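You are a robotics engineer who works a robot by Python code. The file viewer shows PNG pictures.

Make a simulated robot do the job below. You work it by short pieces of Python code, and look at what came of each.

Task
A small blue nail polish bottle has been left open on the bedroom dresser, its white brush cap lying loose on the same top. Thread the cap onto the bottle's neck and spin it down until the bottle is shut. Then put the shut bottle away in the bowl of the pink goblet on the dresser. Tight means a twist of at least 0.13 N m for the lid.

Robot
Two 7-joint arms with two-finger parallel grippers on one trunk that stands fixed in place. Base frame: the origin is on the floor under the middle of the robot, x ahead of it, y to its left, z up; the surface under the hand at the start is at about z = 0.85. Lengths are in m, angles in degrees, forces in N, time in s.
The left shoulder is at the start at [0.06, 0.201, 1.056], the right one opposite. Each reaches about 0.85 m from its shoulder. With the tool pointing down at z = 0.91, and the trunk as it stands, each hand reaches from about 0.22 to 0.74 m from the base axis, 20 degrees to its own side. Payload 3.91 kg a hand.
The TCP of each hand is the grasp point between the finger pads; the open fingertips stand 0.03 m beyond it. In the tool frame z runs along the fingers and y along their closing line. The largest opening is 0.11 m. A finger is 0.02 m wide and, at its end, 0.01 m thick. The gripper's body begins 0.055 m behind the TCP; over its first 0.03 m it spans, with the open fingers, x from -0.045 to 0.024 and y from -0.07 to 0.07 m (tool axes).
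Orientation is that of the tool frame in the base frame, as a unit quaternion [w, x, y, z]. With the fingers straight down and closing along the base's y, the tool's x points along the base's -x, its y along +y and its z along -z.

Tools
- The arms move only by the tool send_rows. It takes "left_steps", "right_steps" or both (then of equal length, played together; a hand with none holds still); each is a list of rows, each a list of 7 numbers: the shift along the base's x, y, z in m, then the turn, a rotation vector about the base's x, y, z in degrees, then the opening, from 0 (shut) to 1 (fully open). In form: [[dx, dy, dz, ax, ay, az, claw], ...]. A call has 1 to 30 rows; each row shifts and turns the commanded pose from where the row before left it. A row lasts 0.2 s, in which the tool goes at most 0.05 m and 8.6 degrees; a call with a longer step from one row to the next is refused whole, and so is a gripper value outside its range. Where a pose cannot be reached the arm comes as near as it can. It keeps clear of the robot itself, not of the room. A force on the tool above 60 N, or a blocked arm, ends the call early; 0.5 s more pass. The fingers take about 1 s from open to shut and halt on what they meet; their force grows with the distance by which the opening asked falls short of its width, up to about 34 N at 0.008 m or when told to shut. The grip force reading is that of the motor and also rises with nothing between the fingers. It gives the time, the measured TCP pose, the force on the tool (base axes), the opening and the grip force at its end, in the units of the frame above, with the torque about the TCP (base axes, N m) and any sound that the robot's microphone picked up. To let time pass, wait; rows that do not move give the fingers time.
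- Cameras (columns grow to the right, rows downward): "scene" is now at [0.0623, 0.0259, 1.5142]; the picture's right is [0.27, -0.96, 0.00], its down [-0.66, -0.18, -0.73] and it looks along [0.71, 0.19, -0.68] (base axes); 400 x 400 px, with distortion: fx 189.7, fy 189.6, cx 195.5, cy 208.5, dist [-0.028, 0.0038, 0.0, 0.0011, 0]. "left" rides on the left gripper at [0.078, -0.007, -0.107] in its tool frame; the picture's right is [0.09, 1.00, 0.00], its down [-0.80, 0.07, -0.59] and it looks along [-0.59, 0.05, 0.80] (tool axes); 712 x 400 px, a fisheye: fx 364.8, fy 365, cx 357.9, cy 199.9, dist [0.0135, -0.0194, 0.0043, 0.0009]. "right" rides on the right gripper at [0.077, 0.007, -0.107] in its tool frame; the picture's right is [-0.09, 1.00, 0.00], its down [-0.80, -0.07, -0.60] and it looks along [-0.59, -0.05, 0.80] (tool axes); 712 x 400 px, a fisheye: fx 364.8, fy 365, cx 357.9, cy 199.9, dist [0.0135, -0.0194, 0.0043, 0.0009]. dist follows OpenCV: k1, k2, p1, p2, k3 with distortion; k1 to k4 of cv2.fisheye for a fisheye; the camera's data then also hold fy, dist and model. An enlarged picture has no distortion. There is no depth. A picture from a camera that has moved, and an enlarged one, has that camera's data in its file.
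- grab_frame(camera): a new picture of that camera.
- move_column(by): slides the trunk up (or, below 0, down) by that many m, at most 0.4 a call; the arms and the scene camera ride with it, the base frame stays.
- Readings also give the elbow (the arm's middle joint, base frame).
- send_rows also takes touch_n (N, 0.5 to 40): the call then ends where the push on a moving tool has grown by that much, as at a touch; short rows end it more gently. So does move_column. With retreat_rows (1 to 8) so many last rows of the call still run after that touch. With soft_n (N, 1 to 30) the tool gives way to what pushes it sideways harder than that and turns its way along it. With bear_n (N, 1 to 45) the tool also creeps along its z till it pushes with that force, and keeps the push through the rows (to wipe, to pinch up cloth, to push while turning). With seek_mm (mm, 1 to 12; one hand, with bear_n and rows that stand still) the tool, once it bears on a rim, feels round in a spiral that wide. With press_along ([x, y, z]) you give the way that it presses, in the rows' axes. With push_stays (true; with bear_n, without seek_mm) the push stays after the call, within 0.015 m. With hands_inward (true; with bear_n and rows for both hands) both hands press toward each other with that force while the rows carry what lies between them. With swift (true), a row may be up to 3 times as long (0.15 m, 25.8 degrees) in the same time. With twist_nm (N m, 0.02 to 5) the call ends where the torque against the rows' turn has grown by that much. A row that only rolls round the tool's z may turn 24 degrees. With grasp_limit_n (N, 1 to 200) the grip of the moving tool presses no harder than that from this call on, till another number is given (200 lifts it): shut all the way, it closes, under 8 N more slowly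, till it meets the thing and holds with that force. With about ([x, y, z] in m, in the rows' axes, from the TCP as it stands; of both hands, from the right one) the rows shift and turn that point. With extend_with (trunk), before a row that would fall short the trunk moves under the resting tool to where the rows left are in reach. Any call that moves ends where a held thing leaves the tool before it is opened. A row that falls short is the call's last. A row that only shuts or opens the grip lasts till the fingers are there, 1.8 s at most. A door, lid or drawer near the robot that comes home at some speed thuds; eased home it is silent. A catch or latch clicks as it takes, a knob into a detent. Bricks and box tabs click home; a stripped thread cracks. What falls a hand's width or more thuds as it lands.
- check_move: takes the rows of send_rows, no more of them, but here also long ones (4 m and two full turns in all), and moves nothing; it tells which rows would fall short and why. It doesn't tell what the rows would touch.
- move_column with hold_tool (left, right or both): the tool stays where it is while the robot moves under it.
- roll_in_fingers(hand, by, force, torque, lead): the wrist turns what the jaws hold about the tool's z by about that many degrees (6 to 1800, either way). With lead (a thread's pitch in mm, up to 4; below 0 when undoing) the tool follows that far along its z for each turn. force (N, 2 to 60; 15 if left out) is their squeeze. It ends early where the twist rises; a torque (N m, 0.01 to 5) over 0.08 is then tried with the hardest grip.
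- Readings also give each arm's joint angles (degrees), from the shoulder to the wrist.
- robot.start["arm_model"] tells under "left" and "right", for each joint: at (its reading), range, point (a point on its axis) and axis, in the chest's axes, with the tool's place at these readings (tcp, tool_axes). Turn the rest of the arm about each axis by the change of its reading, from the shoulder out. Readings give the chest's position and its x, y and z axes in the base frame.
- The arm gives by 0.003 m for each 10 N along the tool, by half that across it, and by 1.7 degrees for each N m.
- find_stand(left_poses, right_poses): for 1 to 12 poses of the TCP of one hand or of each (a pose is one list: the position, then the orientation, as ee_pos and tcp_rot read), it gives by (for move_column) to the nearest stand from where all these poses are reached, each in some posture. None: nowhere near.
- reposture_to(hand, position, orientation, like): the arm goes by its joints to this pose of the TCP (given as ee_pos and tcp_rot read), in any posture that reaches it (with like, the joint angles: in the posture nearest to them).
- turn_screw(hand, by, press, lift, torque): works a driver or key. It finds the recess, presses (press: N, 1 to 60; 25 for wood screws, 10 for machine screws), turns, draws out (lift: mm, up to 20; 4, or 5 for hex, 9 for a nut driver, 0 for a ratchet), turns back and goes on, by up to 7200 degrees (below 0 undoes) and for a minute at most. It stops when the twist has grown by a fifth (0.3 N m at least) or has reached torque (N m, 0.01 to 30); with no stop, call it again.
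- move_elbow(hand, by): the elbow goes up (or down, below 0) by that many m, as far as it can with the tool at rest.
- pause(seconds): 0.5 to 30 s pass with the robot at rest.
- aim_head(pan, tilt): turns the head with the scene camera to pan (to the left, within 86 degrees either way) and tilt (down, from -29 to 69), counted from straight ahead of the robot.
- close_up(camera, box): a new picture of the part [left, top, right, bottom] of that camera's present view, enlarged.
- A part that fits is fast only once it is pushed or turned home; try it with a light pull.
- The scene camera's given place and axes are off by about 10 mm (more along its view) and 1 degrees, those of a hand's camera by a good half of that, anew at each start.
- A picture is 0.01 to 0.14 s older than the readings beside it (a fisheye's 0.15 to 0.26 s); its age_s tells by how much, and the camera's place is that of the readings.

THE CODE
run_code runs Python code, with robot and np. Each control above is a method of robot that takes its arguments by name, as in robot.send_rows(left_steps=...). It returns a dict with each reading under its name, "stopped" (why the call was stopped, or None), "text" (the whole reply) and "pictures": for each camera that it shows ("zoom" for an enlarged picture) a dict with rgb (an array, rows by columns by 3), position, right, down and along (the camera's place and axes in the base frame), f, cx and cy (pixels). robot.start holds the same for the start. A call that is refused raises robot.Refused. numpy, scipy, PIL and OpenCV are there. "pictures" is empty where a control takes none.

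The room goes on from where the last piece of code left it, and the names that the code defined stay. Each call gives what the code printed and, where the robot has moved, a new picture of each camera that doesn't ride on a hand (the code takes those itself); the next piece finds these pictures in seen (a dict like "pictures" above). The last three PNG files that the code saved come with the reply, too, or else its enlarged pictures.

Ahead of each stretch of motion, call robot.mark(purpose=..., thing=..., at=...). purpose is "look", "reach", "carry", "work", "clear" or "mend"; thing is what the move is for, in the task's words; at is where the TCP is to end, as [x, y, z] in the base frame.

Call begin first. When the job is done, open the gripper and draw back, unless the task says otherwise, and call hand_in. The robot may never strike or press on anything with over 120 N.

Request:
begin()

```text
The code runs in /workdir/runs/start0.
clock: 0.0
left_ee_pos: [0.3265, 0.3045, 1.2934]
left_tcp_rot: [-0.001, 0.0, 1.0, 0.0]
left_contact_force: [0.2, 1.0, 0.6]
left_moment: [0.0, 0.02, 0.01]
left_opening: 0.1103
left_grip_force: 0.0
left_joint angles: [2.5, -3.5, 13.1, 71.9, -20.7, 113.8, 2.5]
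left_elbow: [0.0406, 0.3146, 1.3735]
right_ee_pos: [0.3756, -0.042, 1.2463]
right_tcp_rot: [-0.002, 0.001, 1.0, 0.0]
right_contact_force: [0.5, 0.0, 0.7]
right_moment: [0.02, 0.03, 0.02]
right_opening: 0.1102
right_grip_force: 0.0
right_joint angles: [-52.6, 19.8, -14.9, 71.0, -10.9, 102.1, 36.8]
right_elbow: [0.1293, -0.2233, 1.3879]
trunk travel left (down, up): [-0.5, 0.09]
chest position: [0.0003, 0.0011, 1.0564]
chest axes: [[1.0, 0.0, -0.0011], [0.0, 1.0, -0.0006], [0.0011, 0.0006, 1.0]]
head pan, tilt: [15.4, 42.8]
at 0 s; pictures: scene
```

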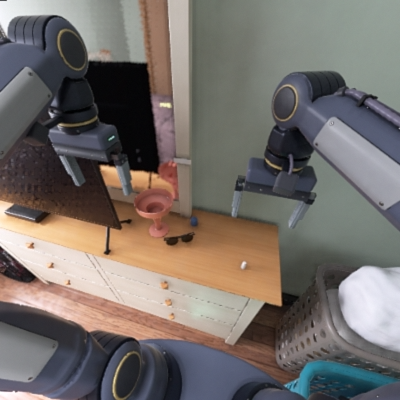

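```python
from PIL import Image
import json
print({k:(v if k!='pictures' else list(v.keys())) for k,v in robot.start.items() if k not in('text',)})
p=robot.start['pictures']['scene']
print({k:v for k,v in p.items() if k!='rgb'})
def save(im,name,scale=1):
    I=Image.fromarray(im)
    if scale!=1: I=I.resize((int(I.width*scale),int(I.height*scale)),Image.LANCZOS)
    I.save(name)
z=robot.close_up(camera='scene',box=[120,160,290,330])
print(z['text'])
Z0=z['pictures']['zoom']
print({k:v for k,v in Z0.items() if k!='rgb'}, Z0['rgb'].shape)
save(Z0['rgb'],'z0.png')
l=robot.grab_frame(camera='left');r=robot.grab_frame(camera='right')
L0=l['pictures']['left'];R0=r['pictures']['right']
print({k:v for k,v in L0.items() if k!='rgb'})
print({k:v for k,v in R0.items() if k!='rgb'})
save(L0['rgb'],'l0.png');save(R0['rgb'],'r0.png')
```

```text
{'stopped': None, 'clock': 0.0, 'left_ee_pos': [0.3265, 0.3045, 1.2934], 'left_tcp_rot': [-0.001, 0.0, 1.0, 0.0], 'left_contact_force': [0.2, 1.0, 0.6], 'left_moment': [0.0, 0.02, 0.01], 'left_opening': 0.1103, 'left_grip_force': 0.0, 'left_joint angles': [2.5, -3.5, 13.1, 71.9, -20.7, 113.8, 2.5], 'left_elbow': [0.0406, 0.3146, 1.3735], 'right_ee_pos': [0.3756, -0.042, 1.2463], 'right_tcp_rot': [-0.002, 0.001, 1.0, 0.0], 'right_contact_force': [0.5, 0.0, 0.7], 'right_moment': [0.02, 0.03, 0.02], 'right_opening': 0.1102, 'right_grip_force': 0.0, 'right_joint angles': [-52.6, 19.8, -14.9, 71.0, -10.9, 102.1, 36.8], 'right_elbow': [0.1293, -0.2233, 1.3879], 'trunk travel left (down, up)': [-0.5, 0.09], 'chest position': [0.0003, 0.0011, 1.0564], 'chest axes': [[1.0, 0.0, -0.0011], [0.0, 1.0, -0.0006], [0.0011, 0.0006, 1.0]], 'head pan, tilt': [15.4, 42.8], 'pictures': ['scene', 'right', 'left'], 'arm_model': {'left': {'at': [2.52, -3.47, 13.14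, 71.91, -20.75, 113.85, 2.5], 'range': [[-129.0, 129.0], [-84.0, 118.0], [-147.0, 147.0], [2.0, 152.0], [-164.0, 164.0], [-115.0, 115.0], [-172.0, 172.0]], 'point': [[0.059, 0.1457, -0.1508], [0.0588, 0.2008, 0.0004], [0.0526, 0.2352, 0.0956], [0.038, 0.3154, 0.3177], [0.1292, 0.3114, 0.3582], [0.323, 0.3029, 0.4441], [0.323, 0.303, 0.3741]], 'axis': [[-0.001, 0.3423, 0.9396], [-0.0437, 0.9387, -0.3421], [0.0616, -0.3392, -0.9387], [0.1842, 0.9282, -0.3233], [-0.9133, 0.0401, -0.4053], [0.0436, 0.999, 0.0006], [-0.0011, -0.0006, 1.0]], 'slides': [False, False, False, False, False, False, False], 'tcp': [0.3232, 0.303, 0.2391], 'tool_axes': [[-1.0, -0.0001, -0.0011], [-0.0001, 1.0, 0.0006], [0.0011, 0.0006, -1.0]]}, 'right': {'at': [-52.64, 19.79, -14.94, 71.05, -10.92, 102.12, 36.84], 'range': [[-129.0, 129.0], [-84.0, 118.0], [-147.0, 147.0], [2.0, 152.0], [-164.0, 164.0], [-115.0, 115.0], [-172.0, 172.0]], 'point': [[0.059, -0.1468, -0.151], [0.0588, -0.202, 0.0002], [0.0795, -0.2092, 0.0992], [0.1279, -0.2259, 0.3302], [0.206, -0.1673, 0.3513], [0.3719, -0.043, 0.3961], [0.372, -0.0429, 0.3261]], 'axis': [[0.001, 0.3435, -0.9392], [-0.7951, 0.5699, 0.2075], [0.2043, -0.0705, 0.9764], [-0.621, 0.7617, 0.185], [0.7821, 0.5863, 0.2113], [-0.5998, 0.8002, -0.0002], [0.0012, 0.0007, -1.0]], 'slides': [False, False, False, False, False, False, False], 'tcp': [0.3721, -0.0428, 0.1911], 'tool_axes': [[-1.0, -0.0003, -0.0012], [-0.0003, 1.0, 0.0007], [0.0012, 0.0007, -1.0]]}}}
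{'position': array([0.0623, 0.0259, 1.5142]), 'right': array([ 2.656e-01, -9.641e-01,  3.000e-04]), 'down': array([-0.6562, -0.181 , -0.7326]), 'along': array([ 0.7063,  0.1944, -0.6807]), 'f': 189.7, 'cx': 195.5, 'cy': 208.5, 'fy': 189.6, 'dist': array([-0.028 ,  0.0038,  0.    ,  0.0011,  0.    ]), 'model': 'radial', 'age_s': 0.04}
2.32 times; it has an f, cx and cy of its own
{'position': array([0.0623, 0.0259, 1.5142]), 'right': array([ 2.656e-01, -9.641e-01,  3.000e-04]), 'down': array([-0.6562, -0.181 , -0.7326]), 'along': array([ 0.7063,  0.1944, -0.6807]), 'f': 439.3, 'cx': 177.9, 'cy': 113.5, 'age_s': 0.04} (400, 400, 3)
{'position': array([0.2492, 0.2979, 1.4012]), 'right': array([-8.780e-02,  9.961e-01, -5.000e-04]), 'down': array([0.8018, 0.0709, 0.5934]), 'along': array([ 0.5912,  0.0516, -0.8049]), 'f': 364.8, 'cx': 357.9, 'cy': 199.9, 'fy': 365.0, 'dist': array([ 0.0135, -0.0194,  0.0043,  0.0009]), 'model': 'fisheye', 'age_s': 0.226}
{'position': array([ 0.2984, -0.0345,  1.3527]), 'right': array([ 0.0891,  0.996 , -0.0012]), 'down': array([ 0.8014, -0.0711,  0.5938]), 'along': array([ 0.5914, -0.0539, -0.8046]), 'f': 364.8, 'cx': 357.9, 'cy': 199.9, 'fy': 365.0, 'dist': array([ 0.0135, -0.0194,  0.0043,  0.0009]), 'model': 'fisheye', 'age_s': 0.228}
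at 0 s; pictures: z0.png, l0.png, r0.png
```

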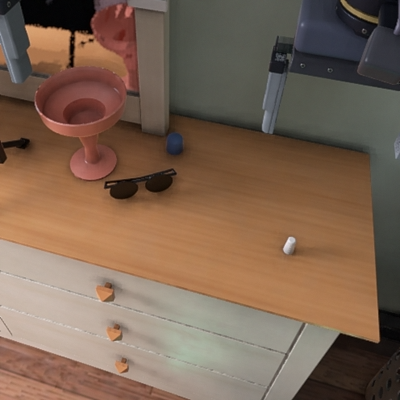

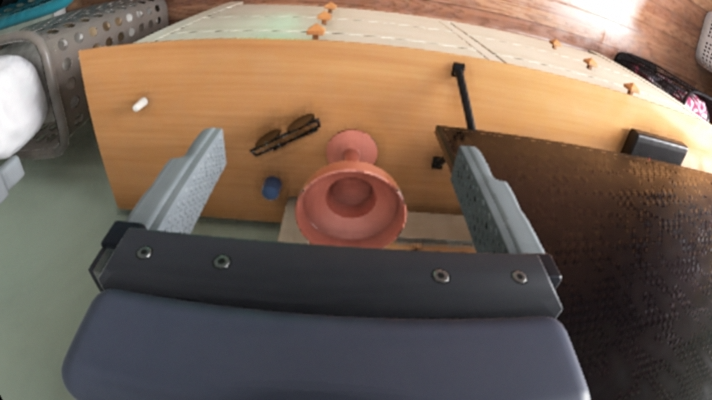

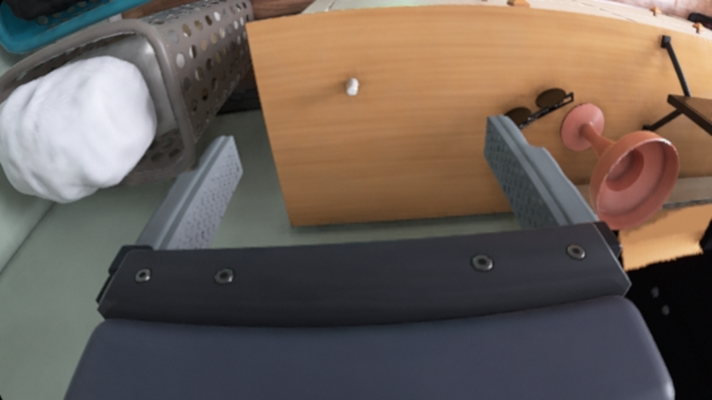

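```python
def zoom(cam,box):
    return robot.close_up(camera=cam,box=box)['pictures']['zoom']
def sq(c,h,asp=1): return [int(c[0]-h*asp),int(c[1]-h),int(c[0]+h*asp),int(c[1]+h)]
Zb_s=zoom('scene',sq((195,221),20)); Zc_s=zoom('scene',sq((244,265),20))
Zb_l=zoom('left',sq((272,188),30)); Zc_l=zoom('left',sq((140,104),30))
Zc_r=zoom('right',sq((352,87),30))
for z in (Zb_s,Zc_s,Zb_l,Zc_l,Zc_r): print({k:v for k,v in z.items() if k!='rgb'}, z['rgb'].shape)
def hcat(zs,h=None):
    H=max(z.shape[0] for z in zs)
    return np.hstack([np.pad(z,((0,H-z.shape[0]),(0,4),(0,0))) for z in zs])
save(hcat([Zb_s['rgb'],Zb_l['rgb']]),'a.png',1.5)
save(hcat([Zc_s['rgb'],Zc_l['rgb'],Zc_r['rgb']]),'b.png',1.2)
```

```text
{'position': array([0.0623, 0.0259, 1.5142]), 'right': array([ 2.656e-01, -9.641e-01,  3.000e-04]), 'down': array([-0.6562, -0.181 , -0.7326]), 'along': array([ 0.7063,  0.1944, -0.6807]), 'f': 1891.6, 'cx': 204.7, 'cy': 74.8, 'age_s': 0.04} (400, 400, 3)
{'position': array([0.0623, 0.0259, 1.5142]), 'right': array([ 2.656e-01, -9.641e-01,  3.000e-04]), 'down': array([-0.6562, -0.181 , -0.7326]), 'along': array([ 0.7063,  0.1944, -0.6807]), 'f': 1871.0, 'cx': -280.7, 'cy': -360.9, 'age_s': 0.04} (400, 400, 3)
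{'position': array([0.2492, 0.2979, 1.4012]), 'right': array([-8.780e-02,  9.961e-01, -5.000e-04]), 'down': array([0.8018, 0.0709, 0.5934]), 'along': array([ 0.5912,  0.0516, -0.8049]), 'f': 2656.1, 'cx': 999.0, 'cy': 446.1, 'age_s': 0.226} (712, 712, 3)
{'position': array([0.2492, 0.2979, 1.4012]), 'right': array([-8.780e-02,  9.961e-01, -5.000e-04]), 'down': array([0.8018, 0.0709, 0.5934]), 'along': array([ 0.5912,  0.0516, -0.8049]), 'f': 2574.5, 'cx': 2183.0, 'cy': 1167.4, 'age_s': 0.226} (712, 712, 3)
{'position': array([ 0.2984, -0.0345,  1.3527]), 'right': array([ 0.0891,  0.996 , -0.0012]), 'down': array([ 0.8014, -0.0711,  0.5938]), 'along': array([ 0.5914, -0.0539, -0.8046]), 'f': 2656.1, 'cx': 401.6, 'cy': 1211.5, 'age_s': 0.228} (712, 712, 3)
at 0 s; pictures: a.png
```

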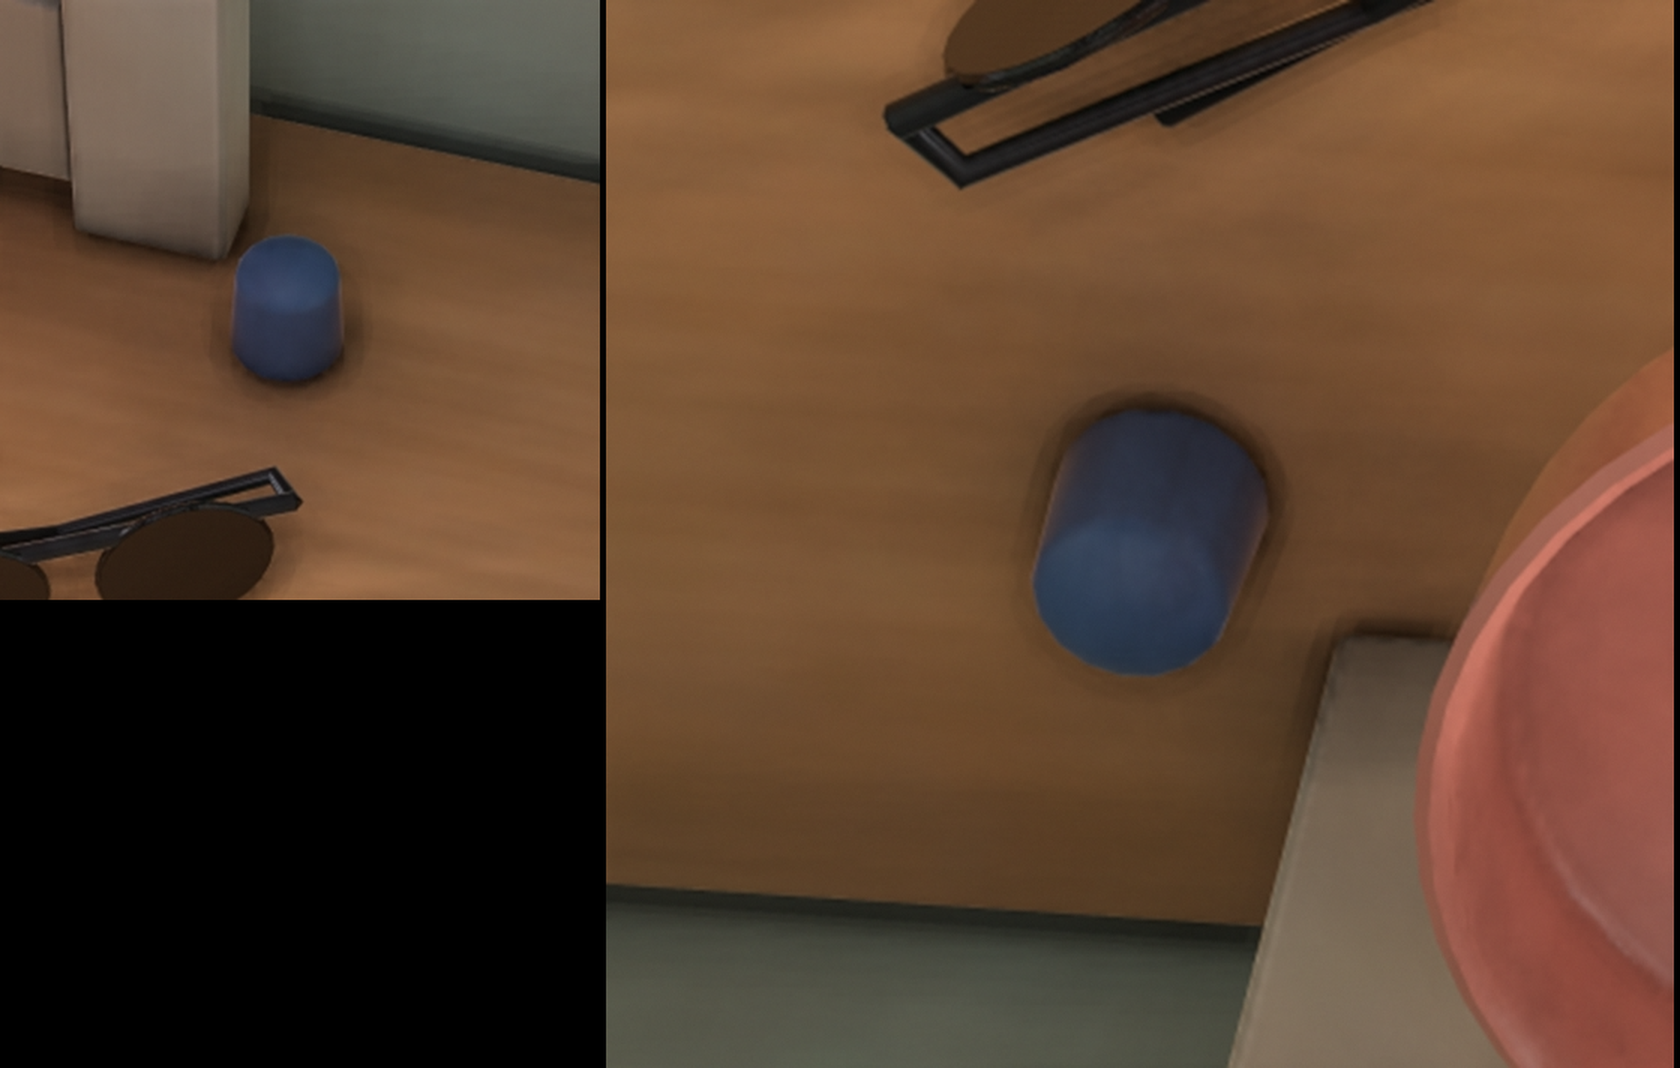

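View /workdir/runs/start0/b.png

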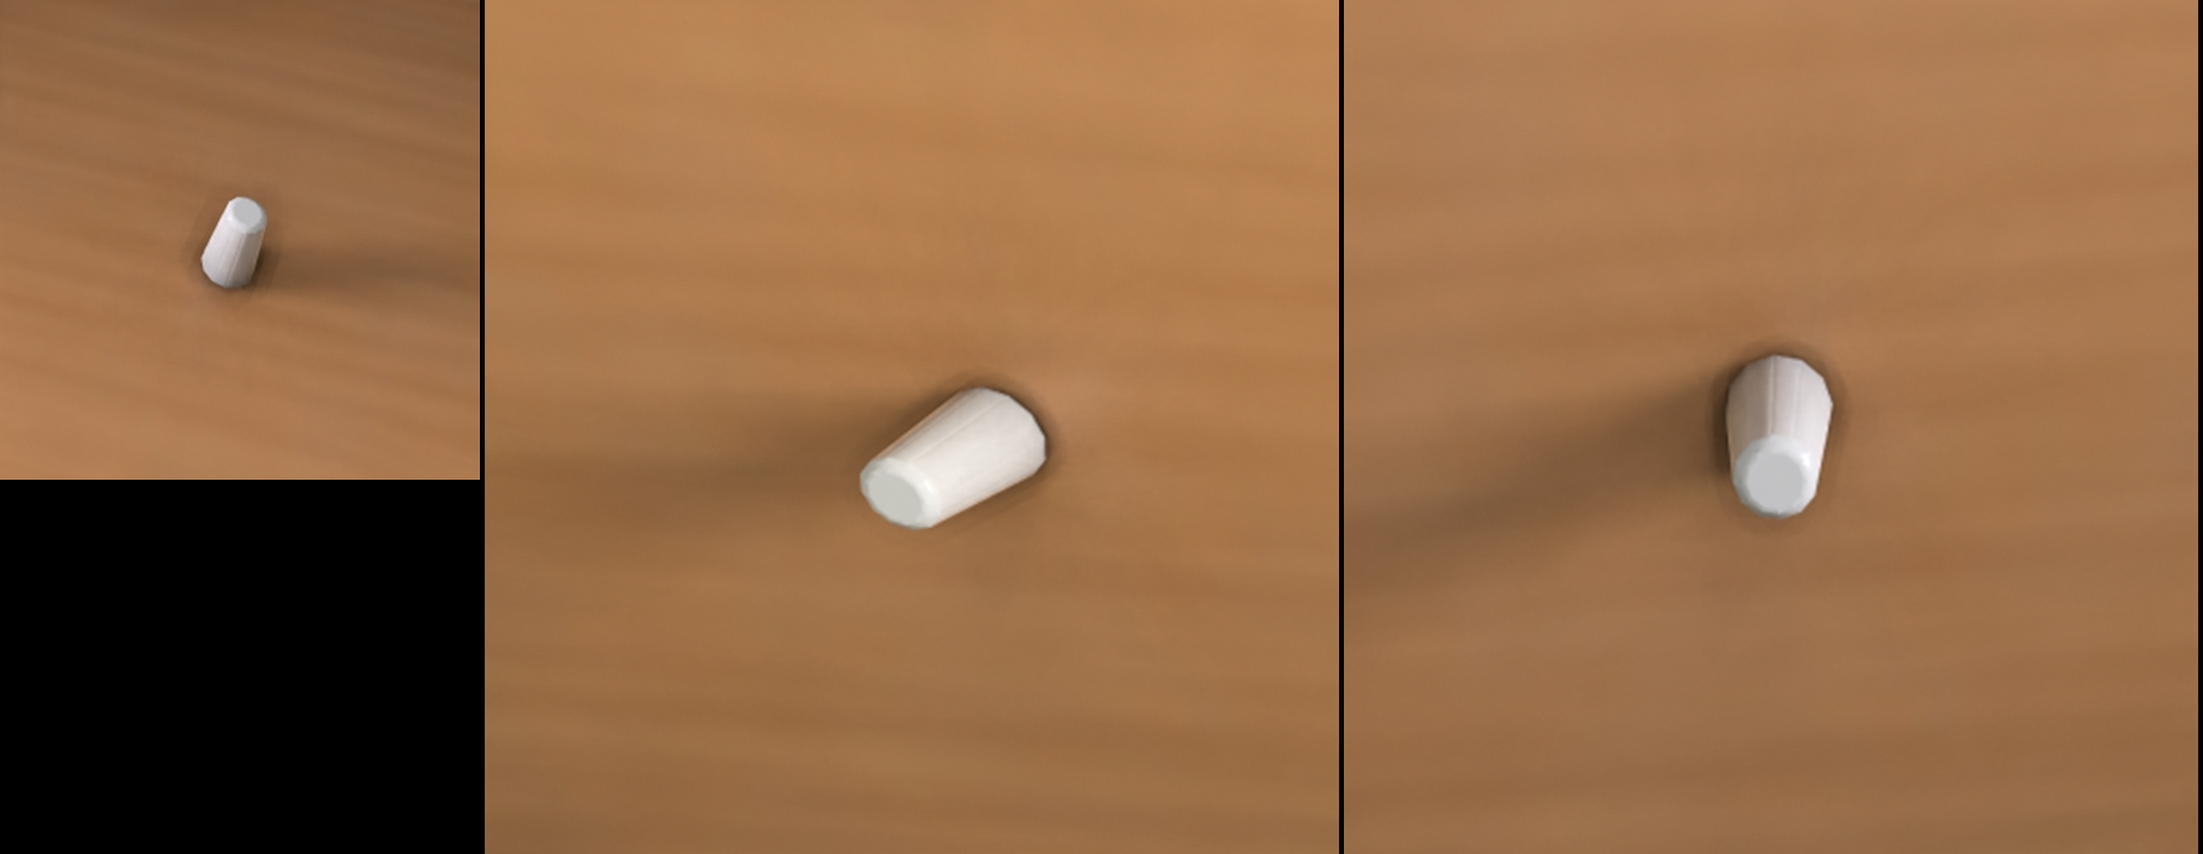

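```python
import cv2
def enh(im,lo=2,hi=98):
    im=im.astype(float);a=np.percentile(im,lo);b=np.percentile(im,hi)
    return np.clip((im-a)/(b-a)*255,0,255).astype(np.uint8)
Zb_l2=zoom('left',sq((272,188),15)); Zb_s2=zoom('scene',sq((195,222),8))
a=cv2.resize(enh(Zb_s2['rgb']),(712,712),interpolation=cv2.INTER_CUBIC)
save(hcat([a,enh(Zb_l2['rgb'])]),'a.png')
def ray(p,u,v):
    x=(u-p['cx'])/p['f'];y=(v-p['cy'])/p.get('fy',p['f'])
    if p.get('model')=='fisheye':
        x,y=cv2.fisheye.undistortPoints(np.array([[[x,y]]],float),np.eye(3),np.array(p['dist']))[0,0]
    elif p.get('model')=='radial':
        x,y=cv2.undistortPoints(np.array([[[x,y]]],float),np.eye(3),np.array(p['dist']))[0,0]
    d=p['along']+x*p['right']+y*p['down']
    return np.array(p['position']),d/np.linalg.norm(d)
def tri(rs):
    A=np.zeros((3,3));b=np.zeros(3)
    for o,d in rs:
        M=np.eye(3)-np.outer(d,d);A+=M;b+=M@o
    X=np.linalg.solve(A,b)
    return X,[round(float(np.linalg.norm(np.cross(X-o,d))),4) for o,d in rs]
def onz(r,z):
    o,d=r;return o+d*(z-o[2])/d[2]
def proj(p,X):
    X=np.atleast_2d(X)-p['position']
    c=np.stack([X@p['right'],X@p['down'],X@p['along']],1)
    x=c[:,0]/c[:,2];y=c[:,1]/c[:,2]
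    if p.get('model')=='fisheye':
        r=np.hypot(c[:,0],c[:,1]);th=np.arctan2(r,c[:,2]);k=p['dist']
        td=th*(1+k[0]*th**2+k[1]*th**4+k[2]*th**6+k[3]*th**8)
        x=c[:,0]/r*td;y=c[:,1]/r*td
    elif p.get('model')=='radial':
        k=p['dist'];r2=x*x+y*y;s=1+k[0]*r2+k[1]*r2*r2
        x,y=x*s+2*k[2]*x*y+k[3]*(r2+2*x*x),y*s+k[2]*(r2+2*y*y)+2*k[3]*x*y
    return np.stack([x*p['f']+p['cx'],y*p.get('fy',p['f'])+p['cy']],1)
rs=[ray(Zc_s,246/1.2,214/1.2),ray(Zc_l,895/1.2-404,496/1.2),ray(Zc_r,1775/1.2-404-716,482/1.2)]
print('cap top',tri(rs),tri(rs[1:]))
rs=[ray(Zc_s,231/1.2,262/1.2),ray(Zc_l,995/1.2-404,437/1.2),ray(Zc_r,1779/1.2-404-716,407/1.2)]
print('cap bottom',tri(rs),tri(rs[1:]))
rs=[ray(Zb_s,288/1.5,274/1.5),ray(Zb_l,1131/1.5-404,595/1.5)]
print('bottle top',tri(rs))
rs=[ray(Zb_s,288/1.5,338/1.5),ray(Zb_l,1163/1.5-404,500/1.5)]
print('bottle bottom',tri(rs))
```

```text
cap top (array([ 0.46189362, -0.05189807,  0.9006748 ]), [0.0048, 0.0021, 0.0067]) (array([ 0.46375255, -0.0566788 ,  0.89163306]), [0.0035, 0.0035])
cap bottom (array([ 0.4615548 , -0.05165918,  0.87197623]), [0.0049, 0.0026, 0.0073]) (array([ 0.46321557, -0.05624842,  0.86200339]), [0.0042, 0.0042])
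bottle top (array([0.60516648, 0.18274294, 0.92118591]), [0.0036, 0.0036])
bottle bottom (array([0.60531527, 0.18264089, 0.89471973]), [0.003, 0.003])
at 0 s; pictures: a.png
```

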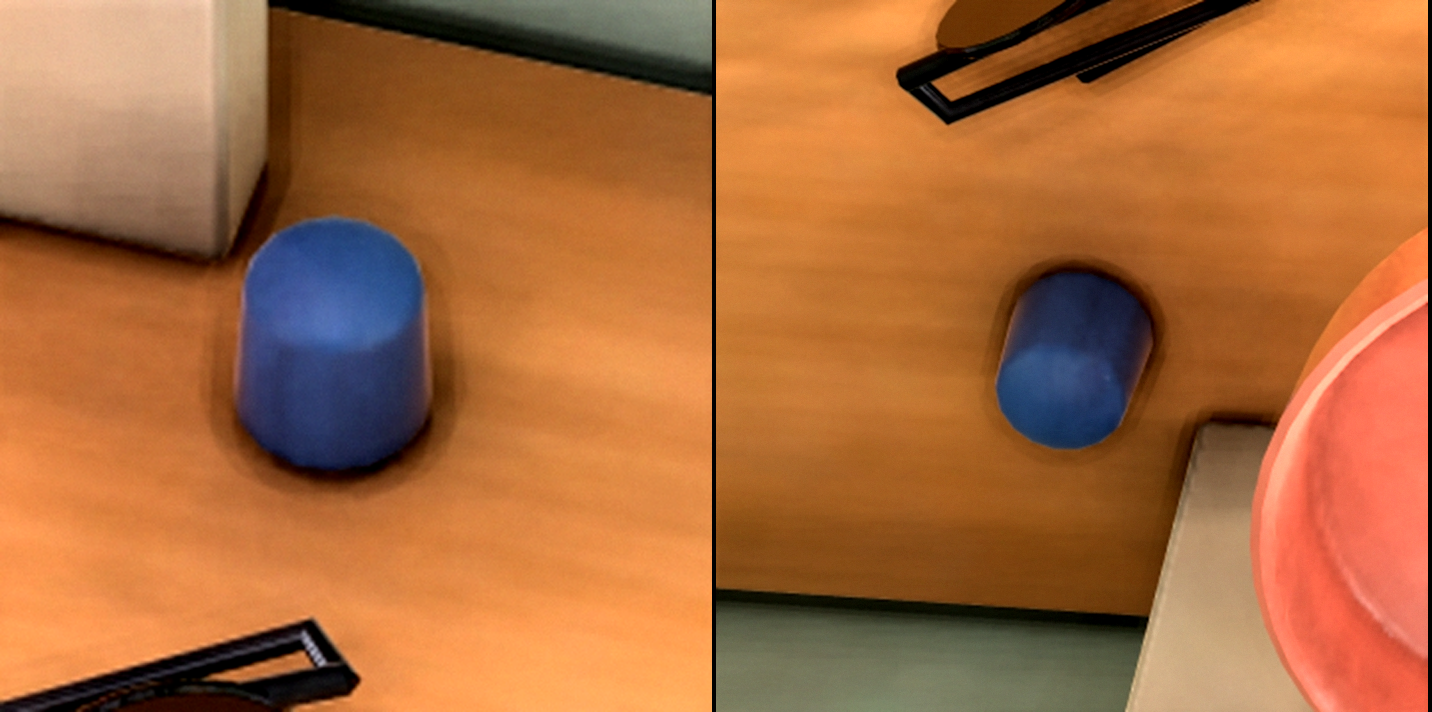

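```python
Zh_r=zoom('scene',[225,115,335,235]); Zh_l=zoom('scene',[35,95,145,205])
save(hcat([Zh_l['rgb'],Zh_r['rgb']]),'a.png',2)
Zg_s=zoom('scene',[130,175,210,255]); Zg_l=zoom('left',[240,100,420,260]); Zg_r=zoom('right',[540,80,700,240])
save(hcat([cv2.resize(Zg_s['rgb'],(712,712),interpolation=cv2.INTER_CUBIC),Zg_l['rgb']]),'b.png')
save(Zg_r['rgb'],'c.png')
for z in (Zh_r,Zh_l,Zg_s,Zg_l,Zg_r): print({k:v for k,v in z.items() if k in('f','cx','cy')}, z['rgb'].shape)
```

```text
{'f': 621.0, 'cx': -80.8, 'cy': 312.0} (400, 400, 3)
{'f': 660.6, 'cx': 576.2, 'cy': 409.7} (400, 400, 3)
{'f': 942.7, 'cx': 327.6, 'cy': 167.2} (400, 400, 3)
{'f': 1371.5, 'cx': 470.5, 'cy': 437.4} (712, 712, 3)
{'f': 786.6, 'cx': -429.6, 'cy': 492.6} (712, 712, 3)
at 0 s; pictures: a.png, b.png, c.png
```

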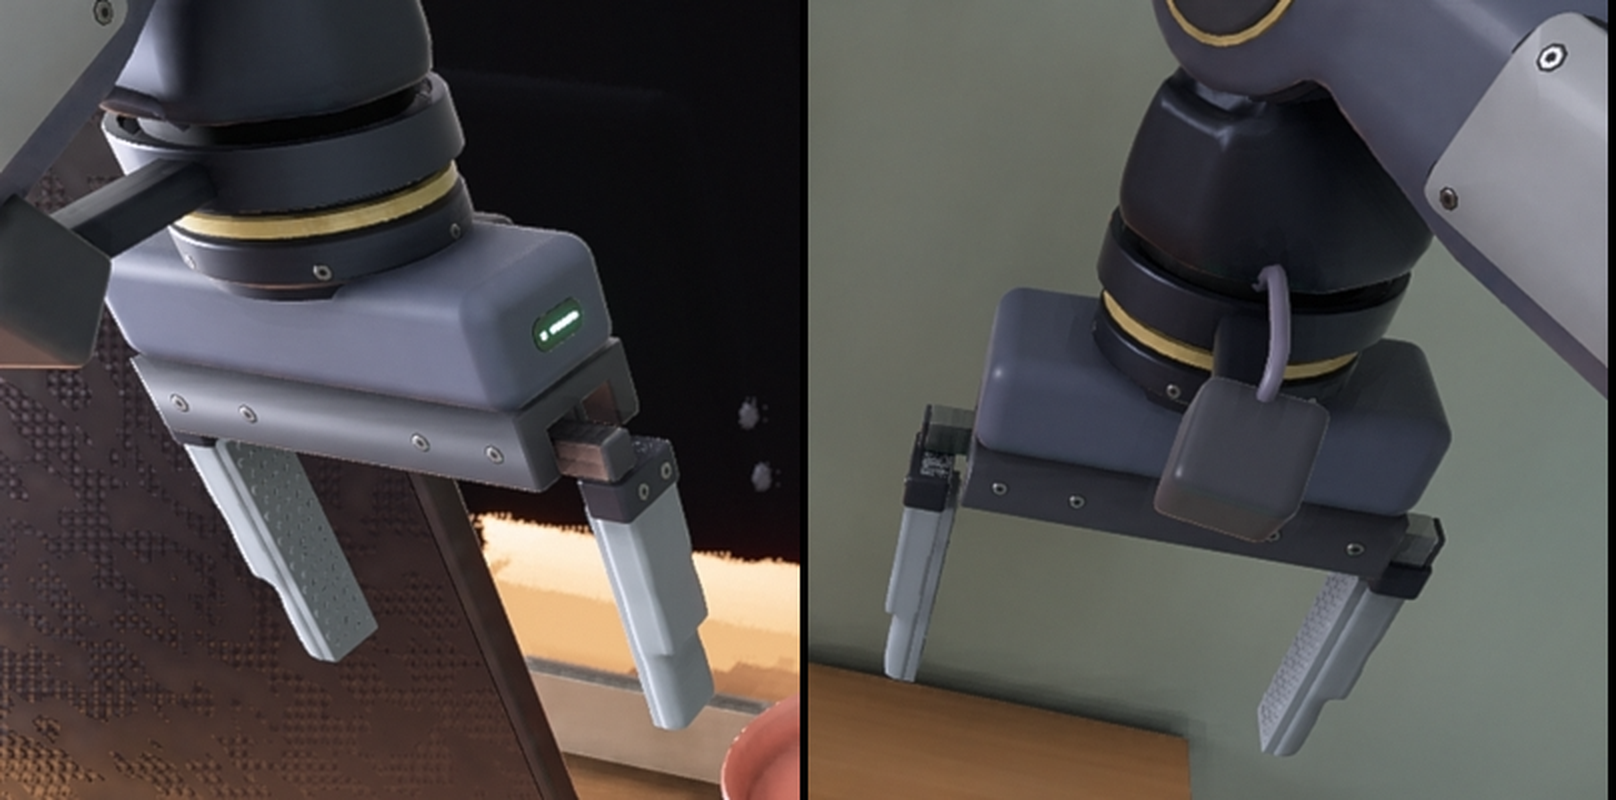

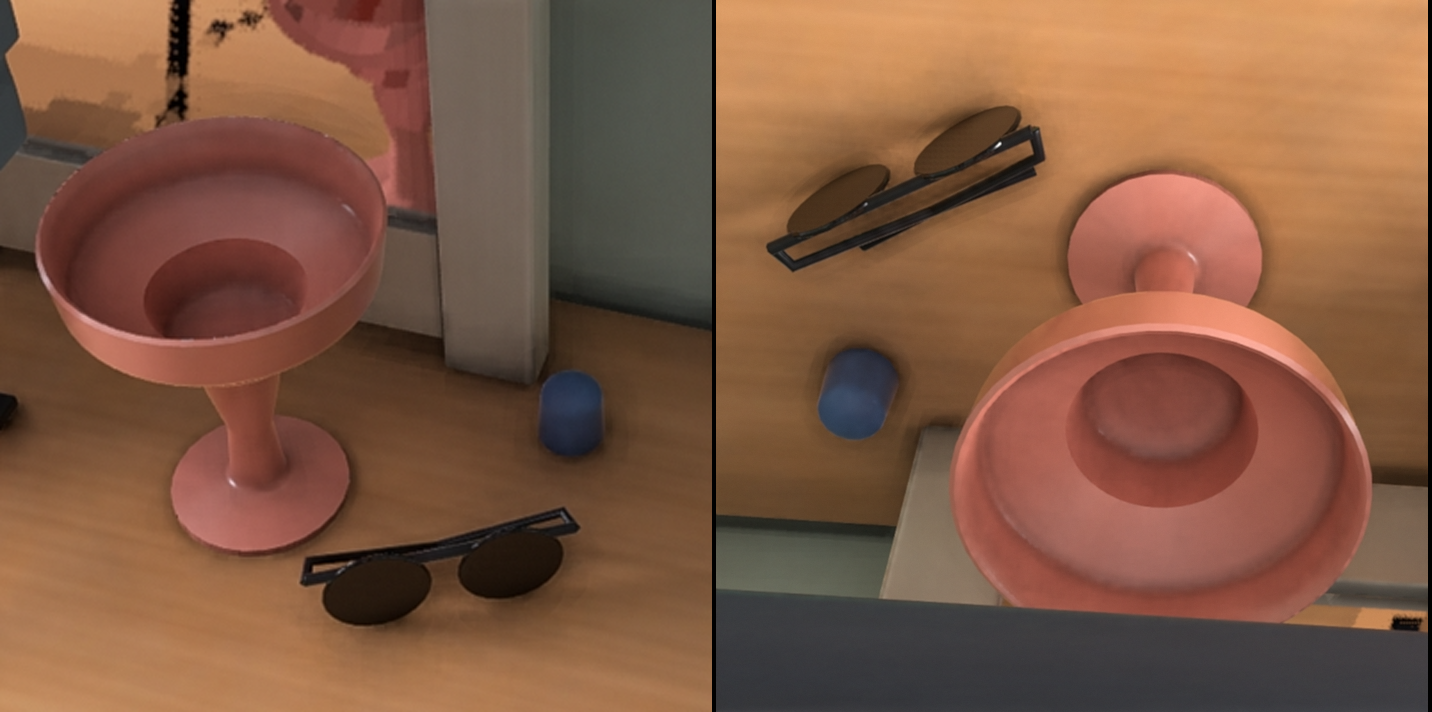

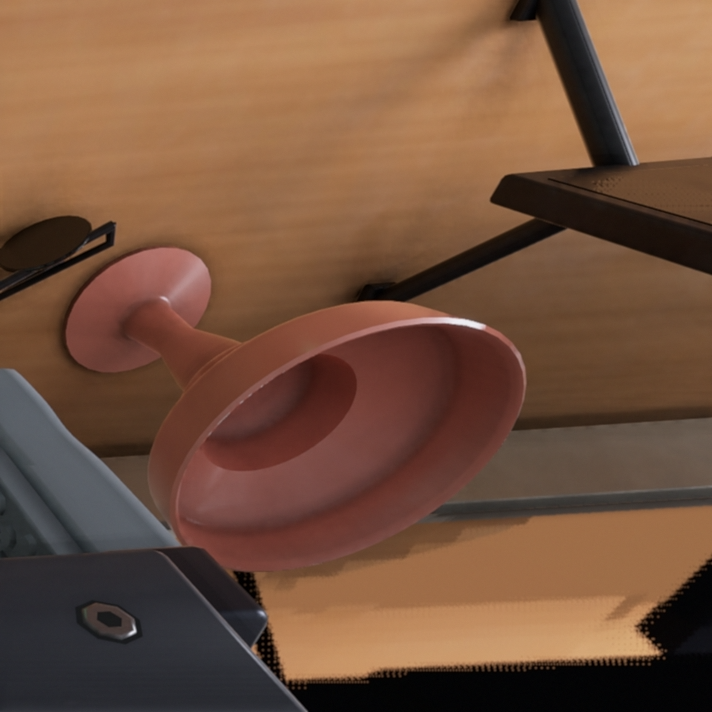

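```python
S0=robot.start['pictures']['scene']
from PIL import ImageDraw
def grid(im,step=50):
    I=Image.fromarray(im).convert('RGB');d=ImageDraw.Draw(I)
    for x in range(0,I.width,step):
        d.line([(x,0),(x,6)],fill=(255,255,0));d.text((x+2,6),str(x),fill=(255,255,0))
    for y in range(0,I.height,step):
        d.line([(0,y),(6,y)],fill=(255,255,0));d.text((8,y),str(y),fill=(255,255,0))
    return np.array(I)
F={}
spec={'FR':{'scene':(281,305),'left':(81,50),'right':(247,21)},
'BR':{'scene':(277,225),'left':(118,207),'right':(291,226)},
'foot':{'scene':(106,252),'left':(458,69),'right':(666,41)},
'glass':{'scene':(165,240),'left':(318,122),'right':(571,97)},
'tv':{'scene':(121,228),'left':(437,128),'right':(669,97)}}
rows={}
for cam in ('scene','left','right'):
    ims=[]
    for k,v in spec.items():
        z=zoom(cam,sq(v[cam],10 if cam=='scene' else 16));F[k,cam]=z
        ims.append(cv2.resize(z['rgb'],(400,400),interpolation=cv2.INTER_AREA)[:,:396])
    rows[cam]=hcat(ims)
save(np.vstack([rows[c] for c in rows]),'a.png')
```

```text
at 0 s; pictures: a.png
```

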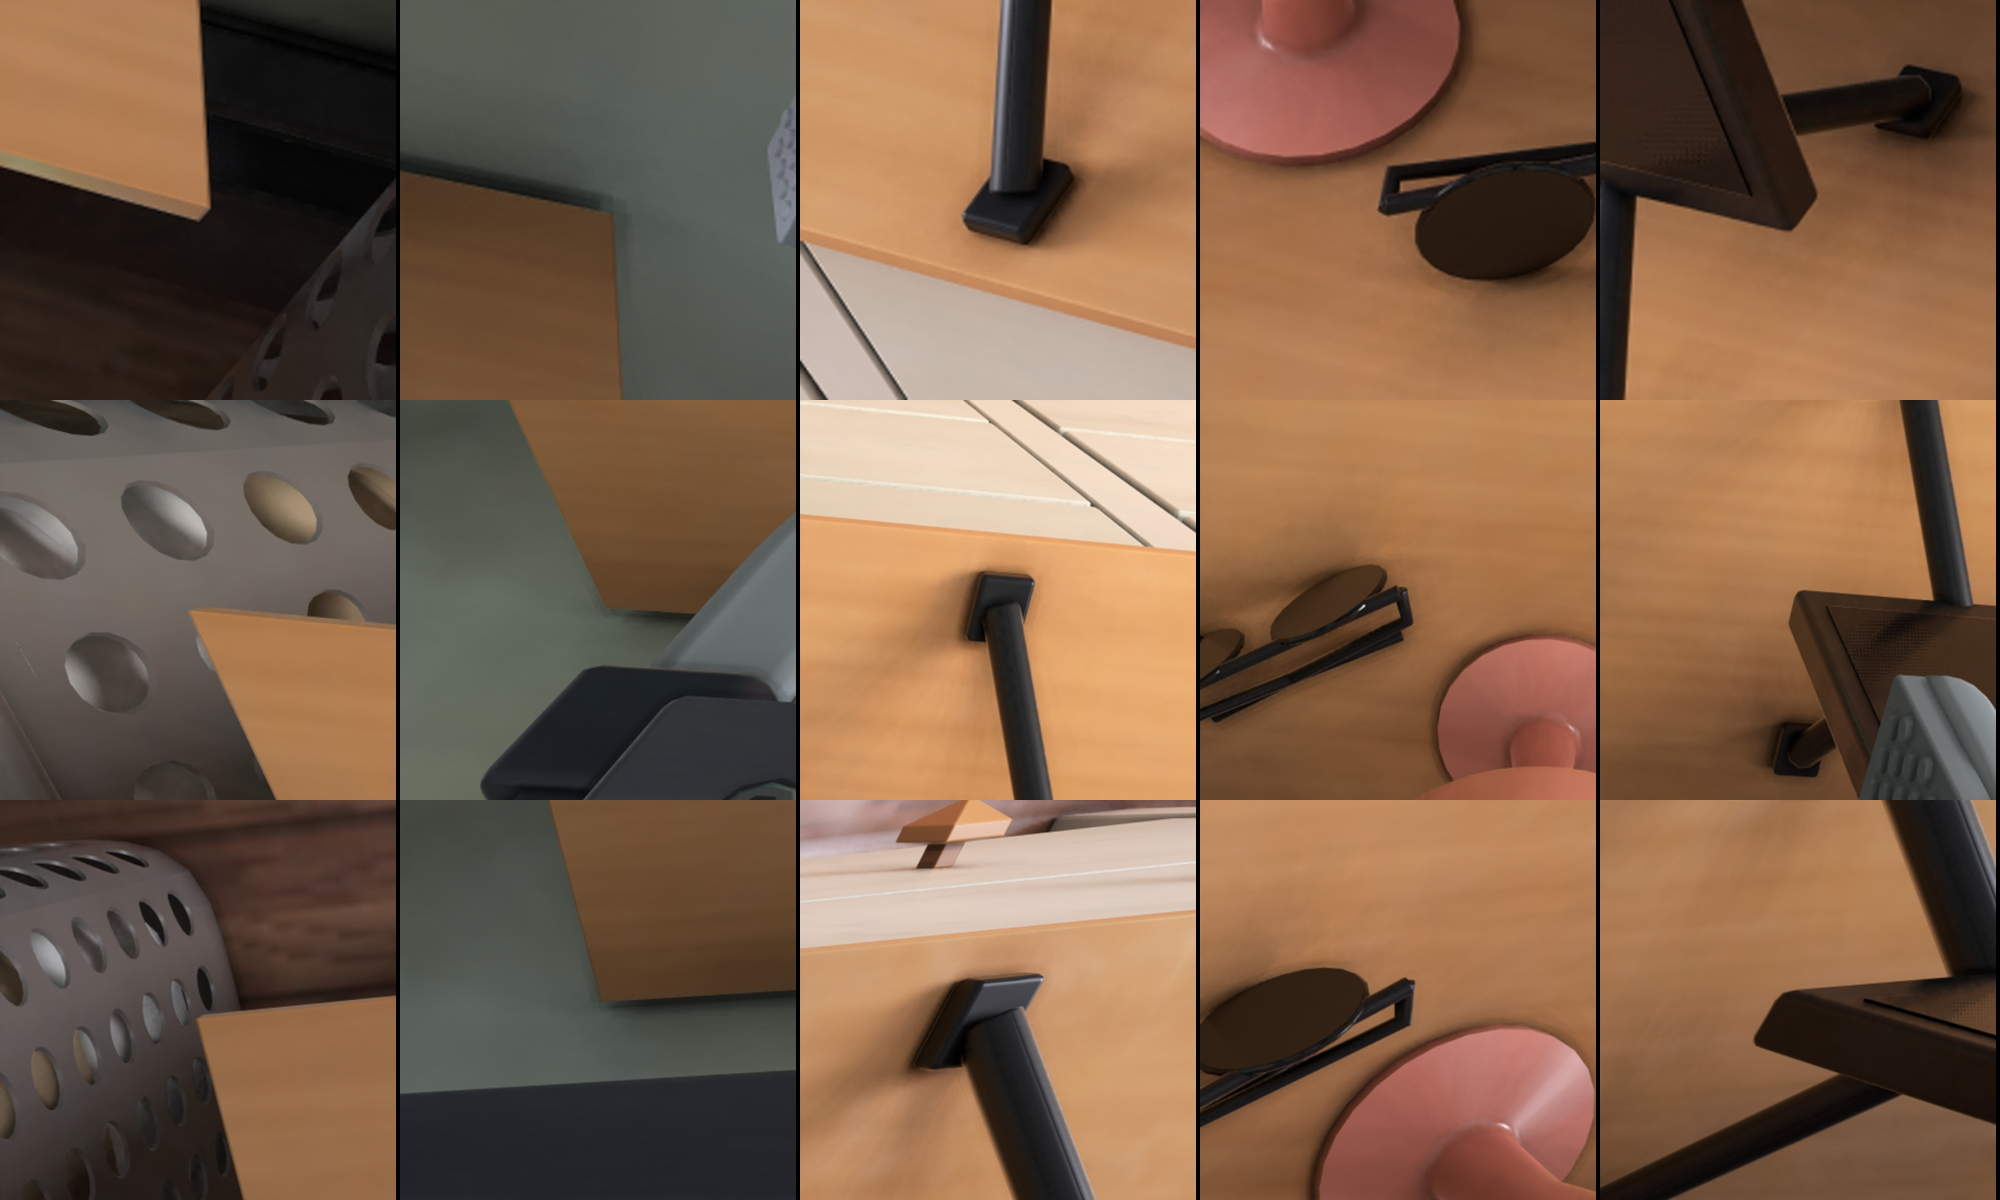

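```python
from scipy.spatial.transform import Rotation as Rot
def Rq(q): return Rot.from_quat([q[1],q[2],q[3],q[0]]).as_matrix()
st=robot.start
def tool(r,h): return np.array(r[h+'_ee_pos']),Rq(r[h+'_tcp_rot'])
spec2=[('left','left',-1,(213,143)),('left','left',1,(465,160)),('right','right',-1,(230,152)),('right','right',1,(497,130)),
('scene','left',1,(81,182)),('scene','left',-1,(128,190)),('scene','right',1,(236,212)),('scene','right',-1,(293,221))]
ims=[];FT=[]
for cam,h,s,c in spec2:
    z=zoom(cam,sq(c,10 if cam=='scene' else 28));FT.append(z)
    P,R=tool(st,h)
    im=z['rgb'].copy();k=500/im.shape[0];im=cv2.resize(im,(500,500),interpolation=cv2.INTER_CUBIC)
    pts=np.array([[x,s*y,0.03] for x in(.01,-.01) for y in (.055,.065)])@R.T+P
    uv=proj(z,pts)*k
    print(cam,h,s,uv.round(0).tolist())
    for u in uv: cv2.circle(im,(int(u[0]),int(u[1])),3,(255,0,0),-1)
    ims.append(im[:,:496])
save(np.vstack([hcat(ims[:4]),hcat(ims[4:])]),'a.png')
```

```text
left left -1 [[366.0, 172.0], [237.0, 161.0], [396.0, 387.0], [277.0, 378.0]]
left left 1 [[352.0, 180.0], [470.0, 189.0], [284.0, 380.0], [394.0, 389.0]]
right right -1 [[257.0, 232.0], [138.0, 242.0], [326.0, 434.0], [216.0, 442.0]]
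right right 1 [[164.0, 249.0], [293.0, 239.0], [134.0, 466.0], [253.0, 457.0]]
scene left 1 [[246.0, 378.0], [176.0, 365.0], [359.0, 284.0], [291.0, 272.0]]
scene left -1 [[186.0, 383.0], [264.0, 398.0], [276.0, 279.0], [352.0, 293.0]]
scene right 1 [[286.0, 366.0], [203.0, 350.0], [304.0, 255.0], [223.0, 240.0]]
scene right -1 [[212.0, 386.0], [306.0, 404.0], [197.0, 263.0], [287.0, 279.0]]
at 0 s; pictures: a.png
```

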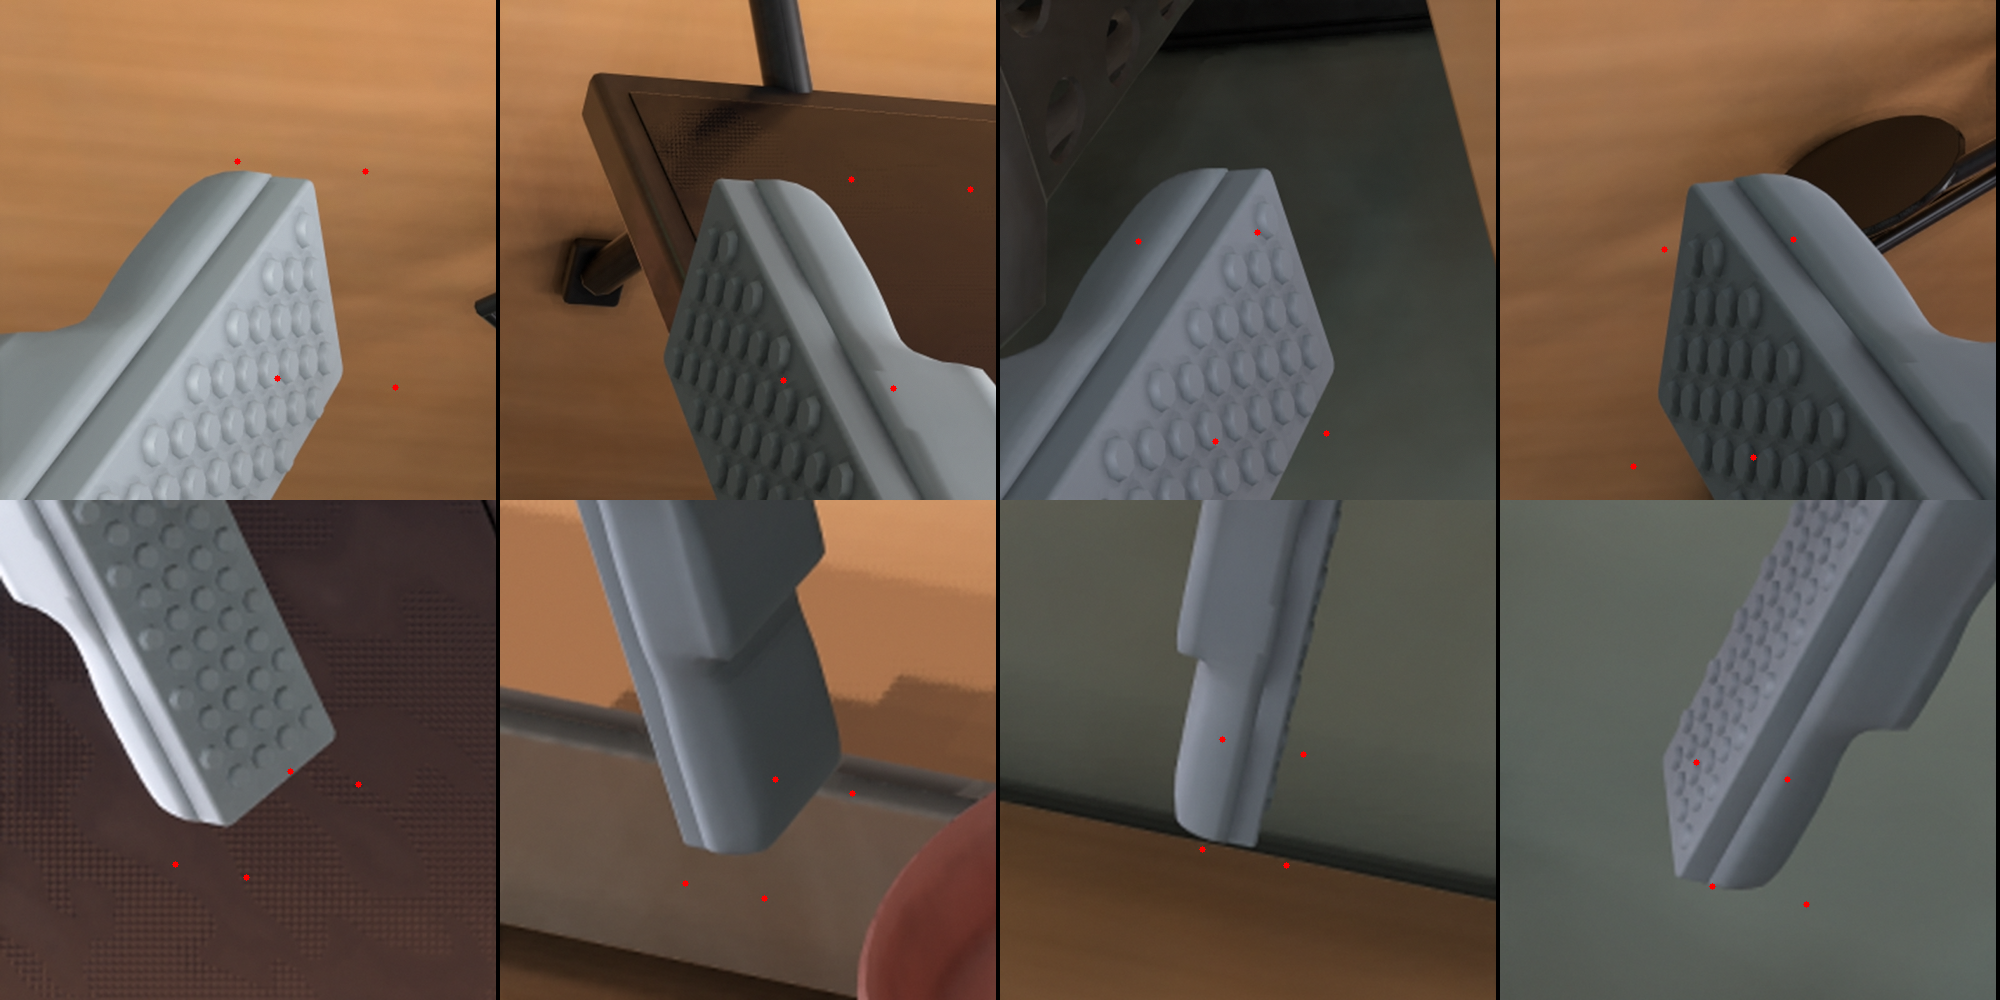

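```python
from scipy.optimize import least_squares
CAMS=['scene','left','right']
def fix(p,cam,c=None):
    c=CAL[cam] if c is None else c
    M=np.stack([p['right'],p['down'],p['along']],1)
    U,_,Vt=np.linalg.svd(M);M=U@Vt
    q=dict(p);q['position']=np.array(p['position'])+M@c[:3]
    M2=M@Rot.from_rotvec(c[3:]).as_matrix()
    q['right'],q['down'],q['along']=M2.T
    return q
OBS=[] # (name,cam,pic,u,v,sigma_px)
def ob(name,cam,p,u,v,tile=None,s=2.0):
    k=p['rgb'].shape[0]/tile if tile else 1
    OBS.append((name,cam,p,u*k,v*k,s*k))
for nm,key,a,b,c,s in [('FR','FR',(210,207),(190,212),(198,218),2),('BR','BR',(210,212),(207,207),(202,201),2),
 ('f1','foot',(163,214),(233,178),(242,176),3),('f2','foot',(225,231),(180,176),(172,183),3),
 ('g1','glass',(181,205),(204,188),(213,181),3),('g2','glass',(188,168),(212,224),(211,222),3),
 ('t1','tv',(188,228),(198,192),(185,193),3),('t2','tv',(215,198),(189,224),(155,242),3)]:
    for cam,uv in zip(CAMS,(a,b,c)): ob(nm,cam,F[key,cam],*uv,tile=400,s=s)
ob('captop','scene',Zc_s,246/1.2,214/1.2,s=1.5);ob('captop','left',Zc_l,895/1.2-404,496/1.2);ob('captop','right',Zc_r,1775/1.2-404-716,482/1.2)
ob('bt','scene',Zb_s,288/1.5,274/1.5,s=3);ob('bt','left',Zb_l,1131/1.5-404,595/1.5,s=4)
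FOB=[] # (cam,pic,P,R,sx,sy,half_open,u,v,sig)
def fob(cam,p,r,h,sx,sy,u,v,tile=None,s=3):
    k=p['rgb'].shape[0]/tile if tile else 1
    P,R=tool(r,h);FOB.append((cam,p,P,R,sx,sy,r[h+'_opening']/2,u*k,v*k,s*k))
for i,pts in enumerate([[(1,313,181),(-1,343,373)],[(1,215,180),(-1,164,360)],[(1,271,169),(-1,335,367)],[(1,189,186),(-1,158,398)],
   [(1,228,326),(-1,336,237)],[(1,185,344)],[(1,257,347)],[(1,176,377),(-1,163,265)]]):
    cam,h,s,_=spec2[i]
    for sx,u,v in pts: fob(cam,FT[i],st,h,sx,s,u,v,500,3 if cam!='scene' else 4)
def BA(level=('FR','BR'),verbose=True):
    names=sorted({o[0] for o in OBS})
    X0=[tri([ray(o[2],o[3],o[4]) for o in OBS if o[0]==n])[0] for n in names]
    x0=np.r_[np.zeros(18),0.01,0.03,0,np.ravel(X0)]
    def res(x):
        c={cam:x[6*i:6*i+6] for i,cam in enumerate(CAMS)};w,tz,dy=x[18:21]
        X=dict(zip(names,x[21:].reshape(-1,3)));r=[]
        for n,cam,p,u,v,s in OBS: r+=list((proj(fix(p,cam,c[cam]),X[n])[0]-[u,v])/s)
        for cam,p,P,R,sx,sy,ho,u,v,s in FOB: r+=list((proj(fix(p,cam,c[cam]),P+R@[sx*w,sy*(ho+dy),tz])[0]-[u,v])/s)
        for cam in CAMS:
            k=1 if cam=='scene' else .6
            r+=list(c[cam][:3]/(k*np.array([.006,.006,.01])))+list(c[cam][3:]/np.radians(k*.7))
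        r+=[(w-.01)/.001,(tz-.03)/.0015,dy/.0007]
        r+=[(X[level[0]][2]-X[n][2])/.0005 for n in level[1:]]
        return np.array(r)
    so=least_squares(res,x0,x_scale=0.001,loss='soft_l1')
    x=so.x;cov=np.linalg.inv(so.jac.T@so.jac);sd=np.sqrt(np.diag(cov))
    CAL={cam:x[6*i:6*i+6] for i,cam in enumerate(CAMS)}
    X=dict(zip(names,x[21:].reshape(-1,3)))
    if verbose:
        for cam in CAMS: print(cam,(CAL[cam][:3]*1000).round(1),np.degrees(CAL[cam][3:]).round(2))
        print('finger',x[18:21].round(4))
        for i,n in enumerate(names): print(n,X[n].round(4),(sd[21+3*i:24+3*i]*1000).round(1))
        print('res',np.round(res(x),1)[:2*(len(OBS)+len(FOB))].tolist())
    return CAL,X
CAL,LM=BA()
```

```text
scene [-2.9 -4.  -1.8] [-1.04  0.63 -0.64]
left [  7.7   1.1 -11.7] [-0.16  0.19  0.09]
right [-1.2  4.   0.1] [-0.35 -0.04 -0.28]
finger [0.0096 0.031  0.0006]
BR [ 0.7299 -0.1993  0.849 ] [4.7 2.4 4.6]
FR [ 0.3626 -0.2001  0.8489] [2.2 2.1 4.5]
bt [0.6333 0.1816 0.8805] [4.1 1.3 5.2]
captop [ 0.4702 -0.0605  0.8826] [2.3 1.1 3.6]
f1 [0.3732 0.4882 0.8574] [2.3 2.3 4.3]
f2 [0.3737 0.4693 0.8568] [2.3 2.2 4.3]
g1 [0.477  0.2663 0.891 ] [2.3 1.3 3.7]
g2 [0.4902 0.2698 0.8908] [2.4 1.3 3.7]
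t1 [0.4578 0.4446 0.9197] [2.3 2.  3.8]
t2 [0.4706 0.4442 0.9192] [2.4 2.  3.9]
res [-1.1, 0.1, -0.5, -0.4, -0.6, 1.0, 0.1, 0.9, 0.3, 0.3, 0.0, 0.5, 0.1, 0.4, 0.0, 0.6, 0.1, -0.1, 0.2, 0.2, 0.1, -0.1, 0.2, 0.2, -0.2, 0.6, -0.3, 0.5, 0.2, 0.2, -0.3, -0.1, -0.1, -0.4, -0.1, 0.2, 0.5, 0.0, 0.4, -0.1, 0.2, 0.0, 0.3, -0.9, 0.4, -0.1, -0.2, -0.8, 0.3, -0.6, 0.2, 0.1, -0.1, -0.5, -0.1, 0.1, -0.0, 0.1, 0.0, -0.0, 0.1, -0.1, 0.1, 0.2, -0.3, -0.2, -0.1, -0.5, 0.3, -1.0, 0.2, 0.7, -0.2, 0.5, -0.2, 0.1, -0.1, -0.2, -0.2, 0.6, 0.0, -0.3, 0.3, 0.2, 0.3, -1.4]
at 0 s; pictures: none, as the robot has not moved
```

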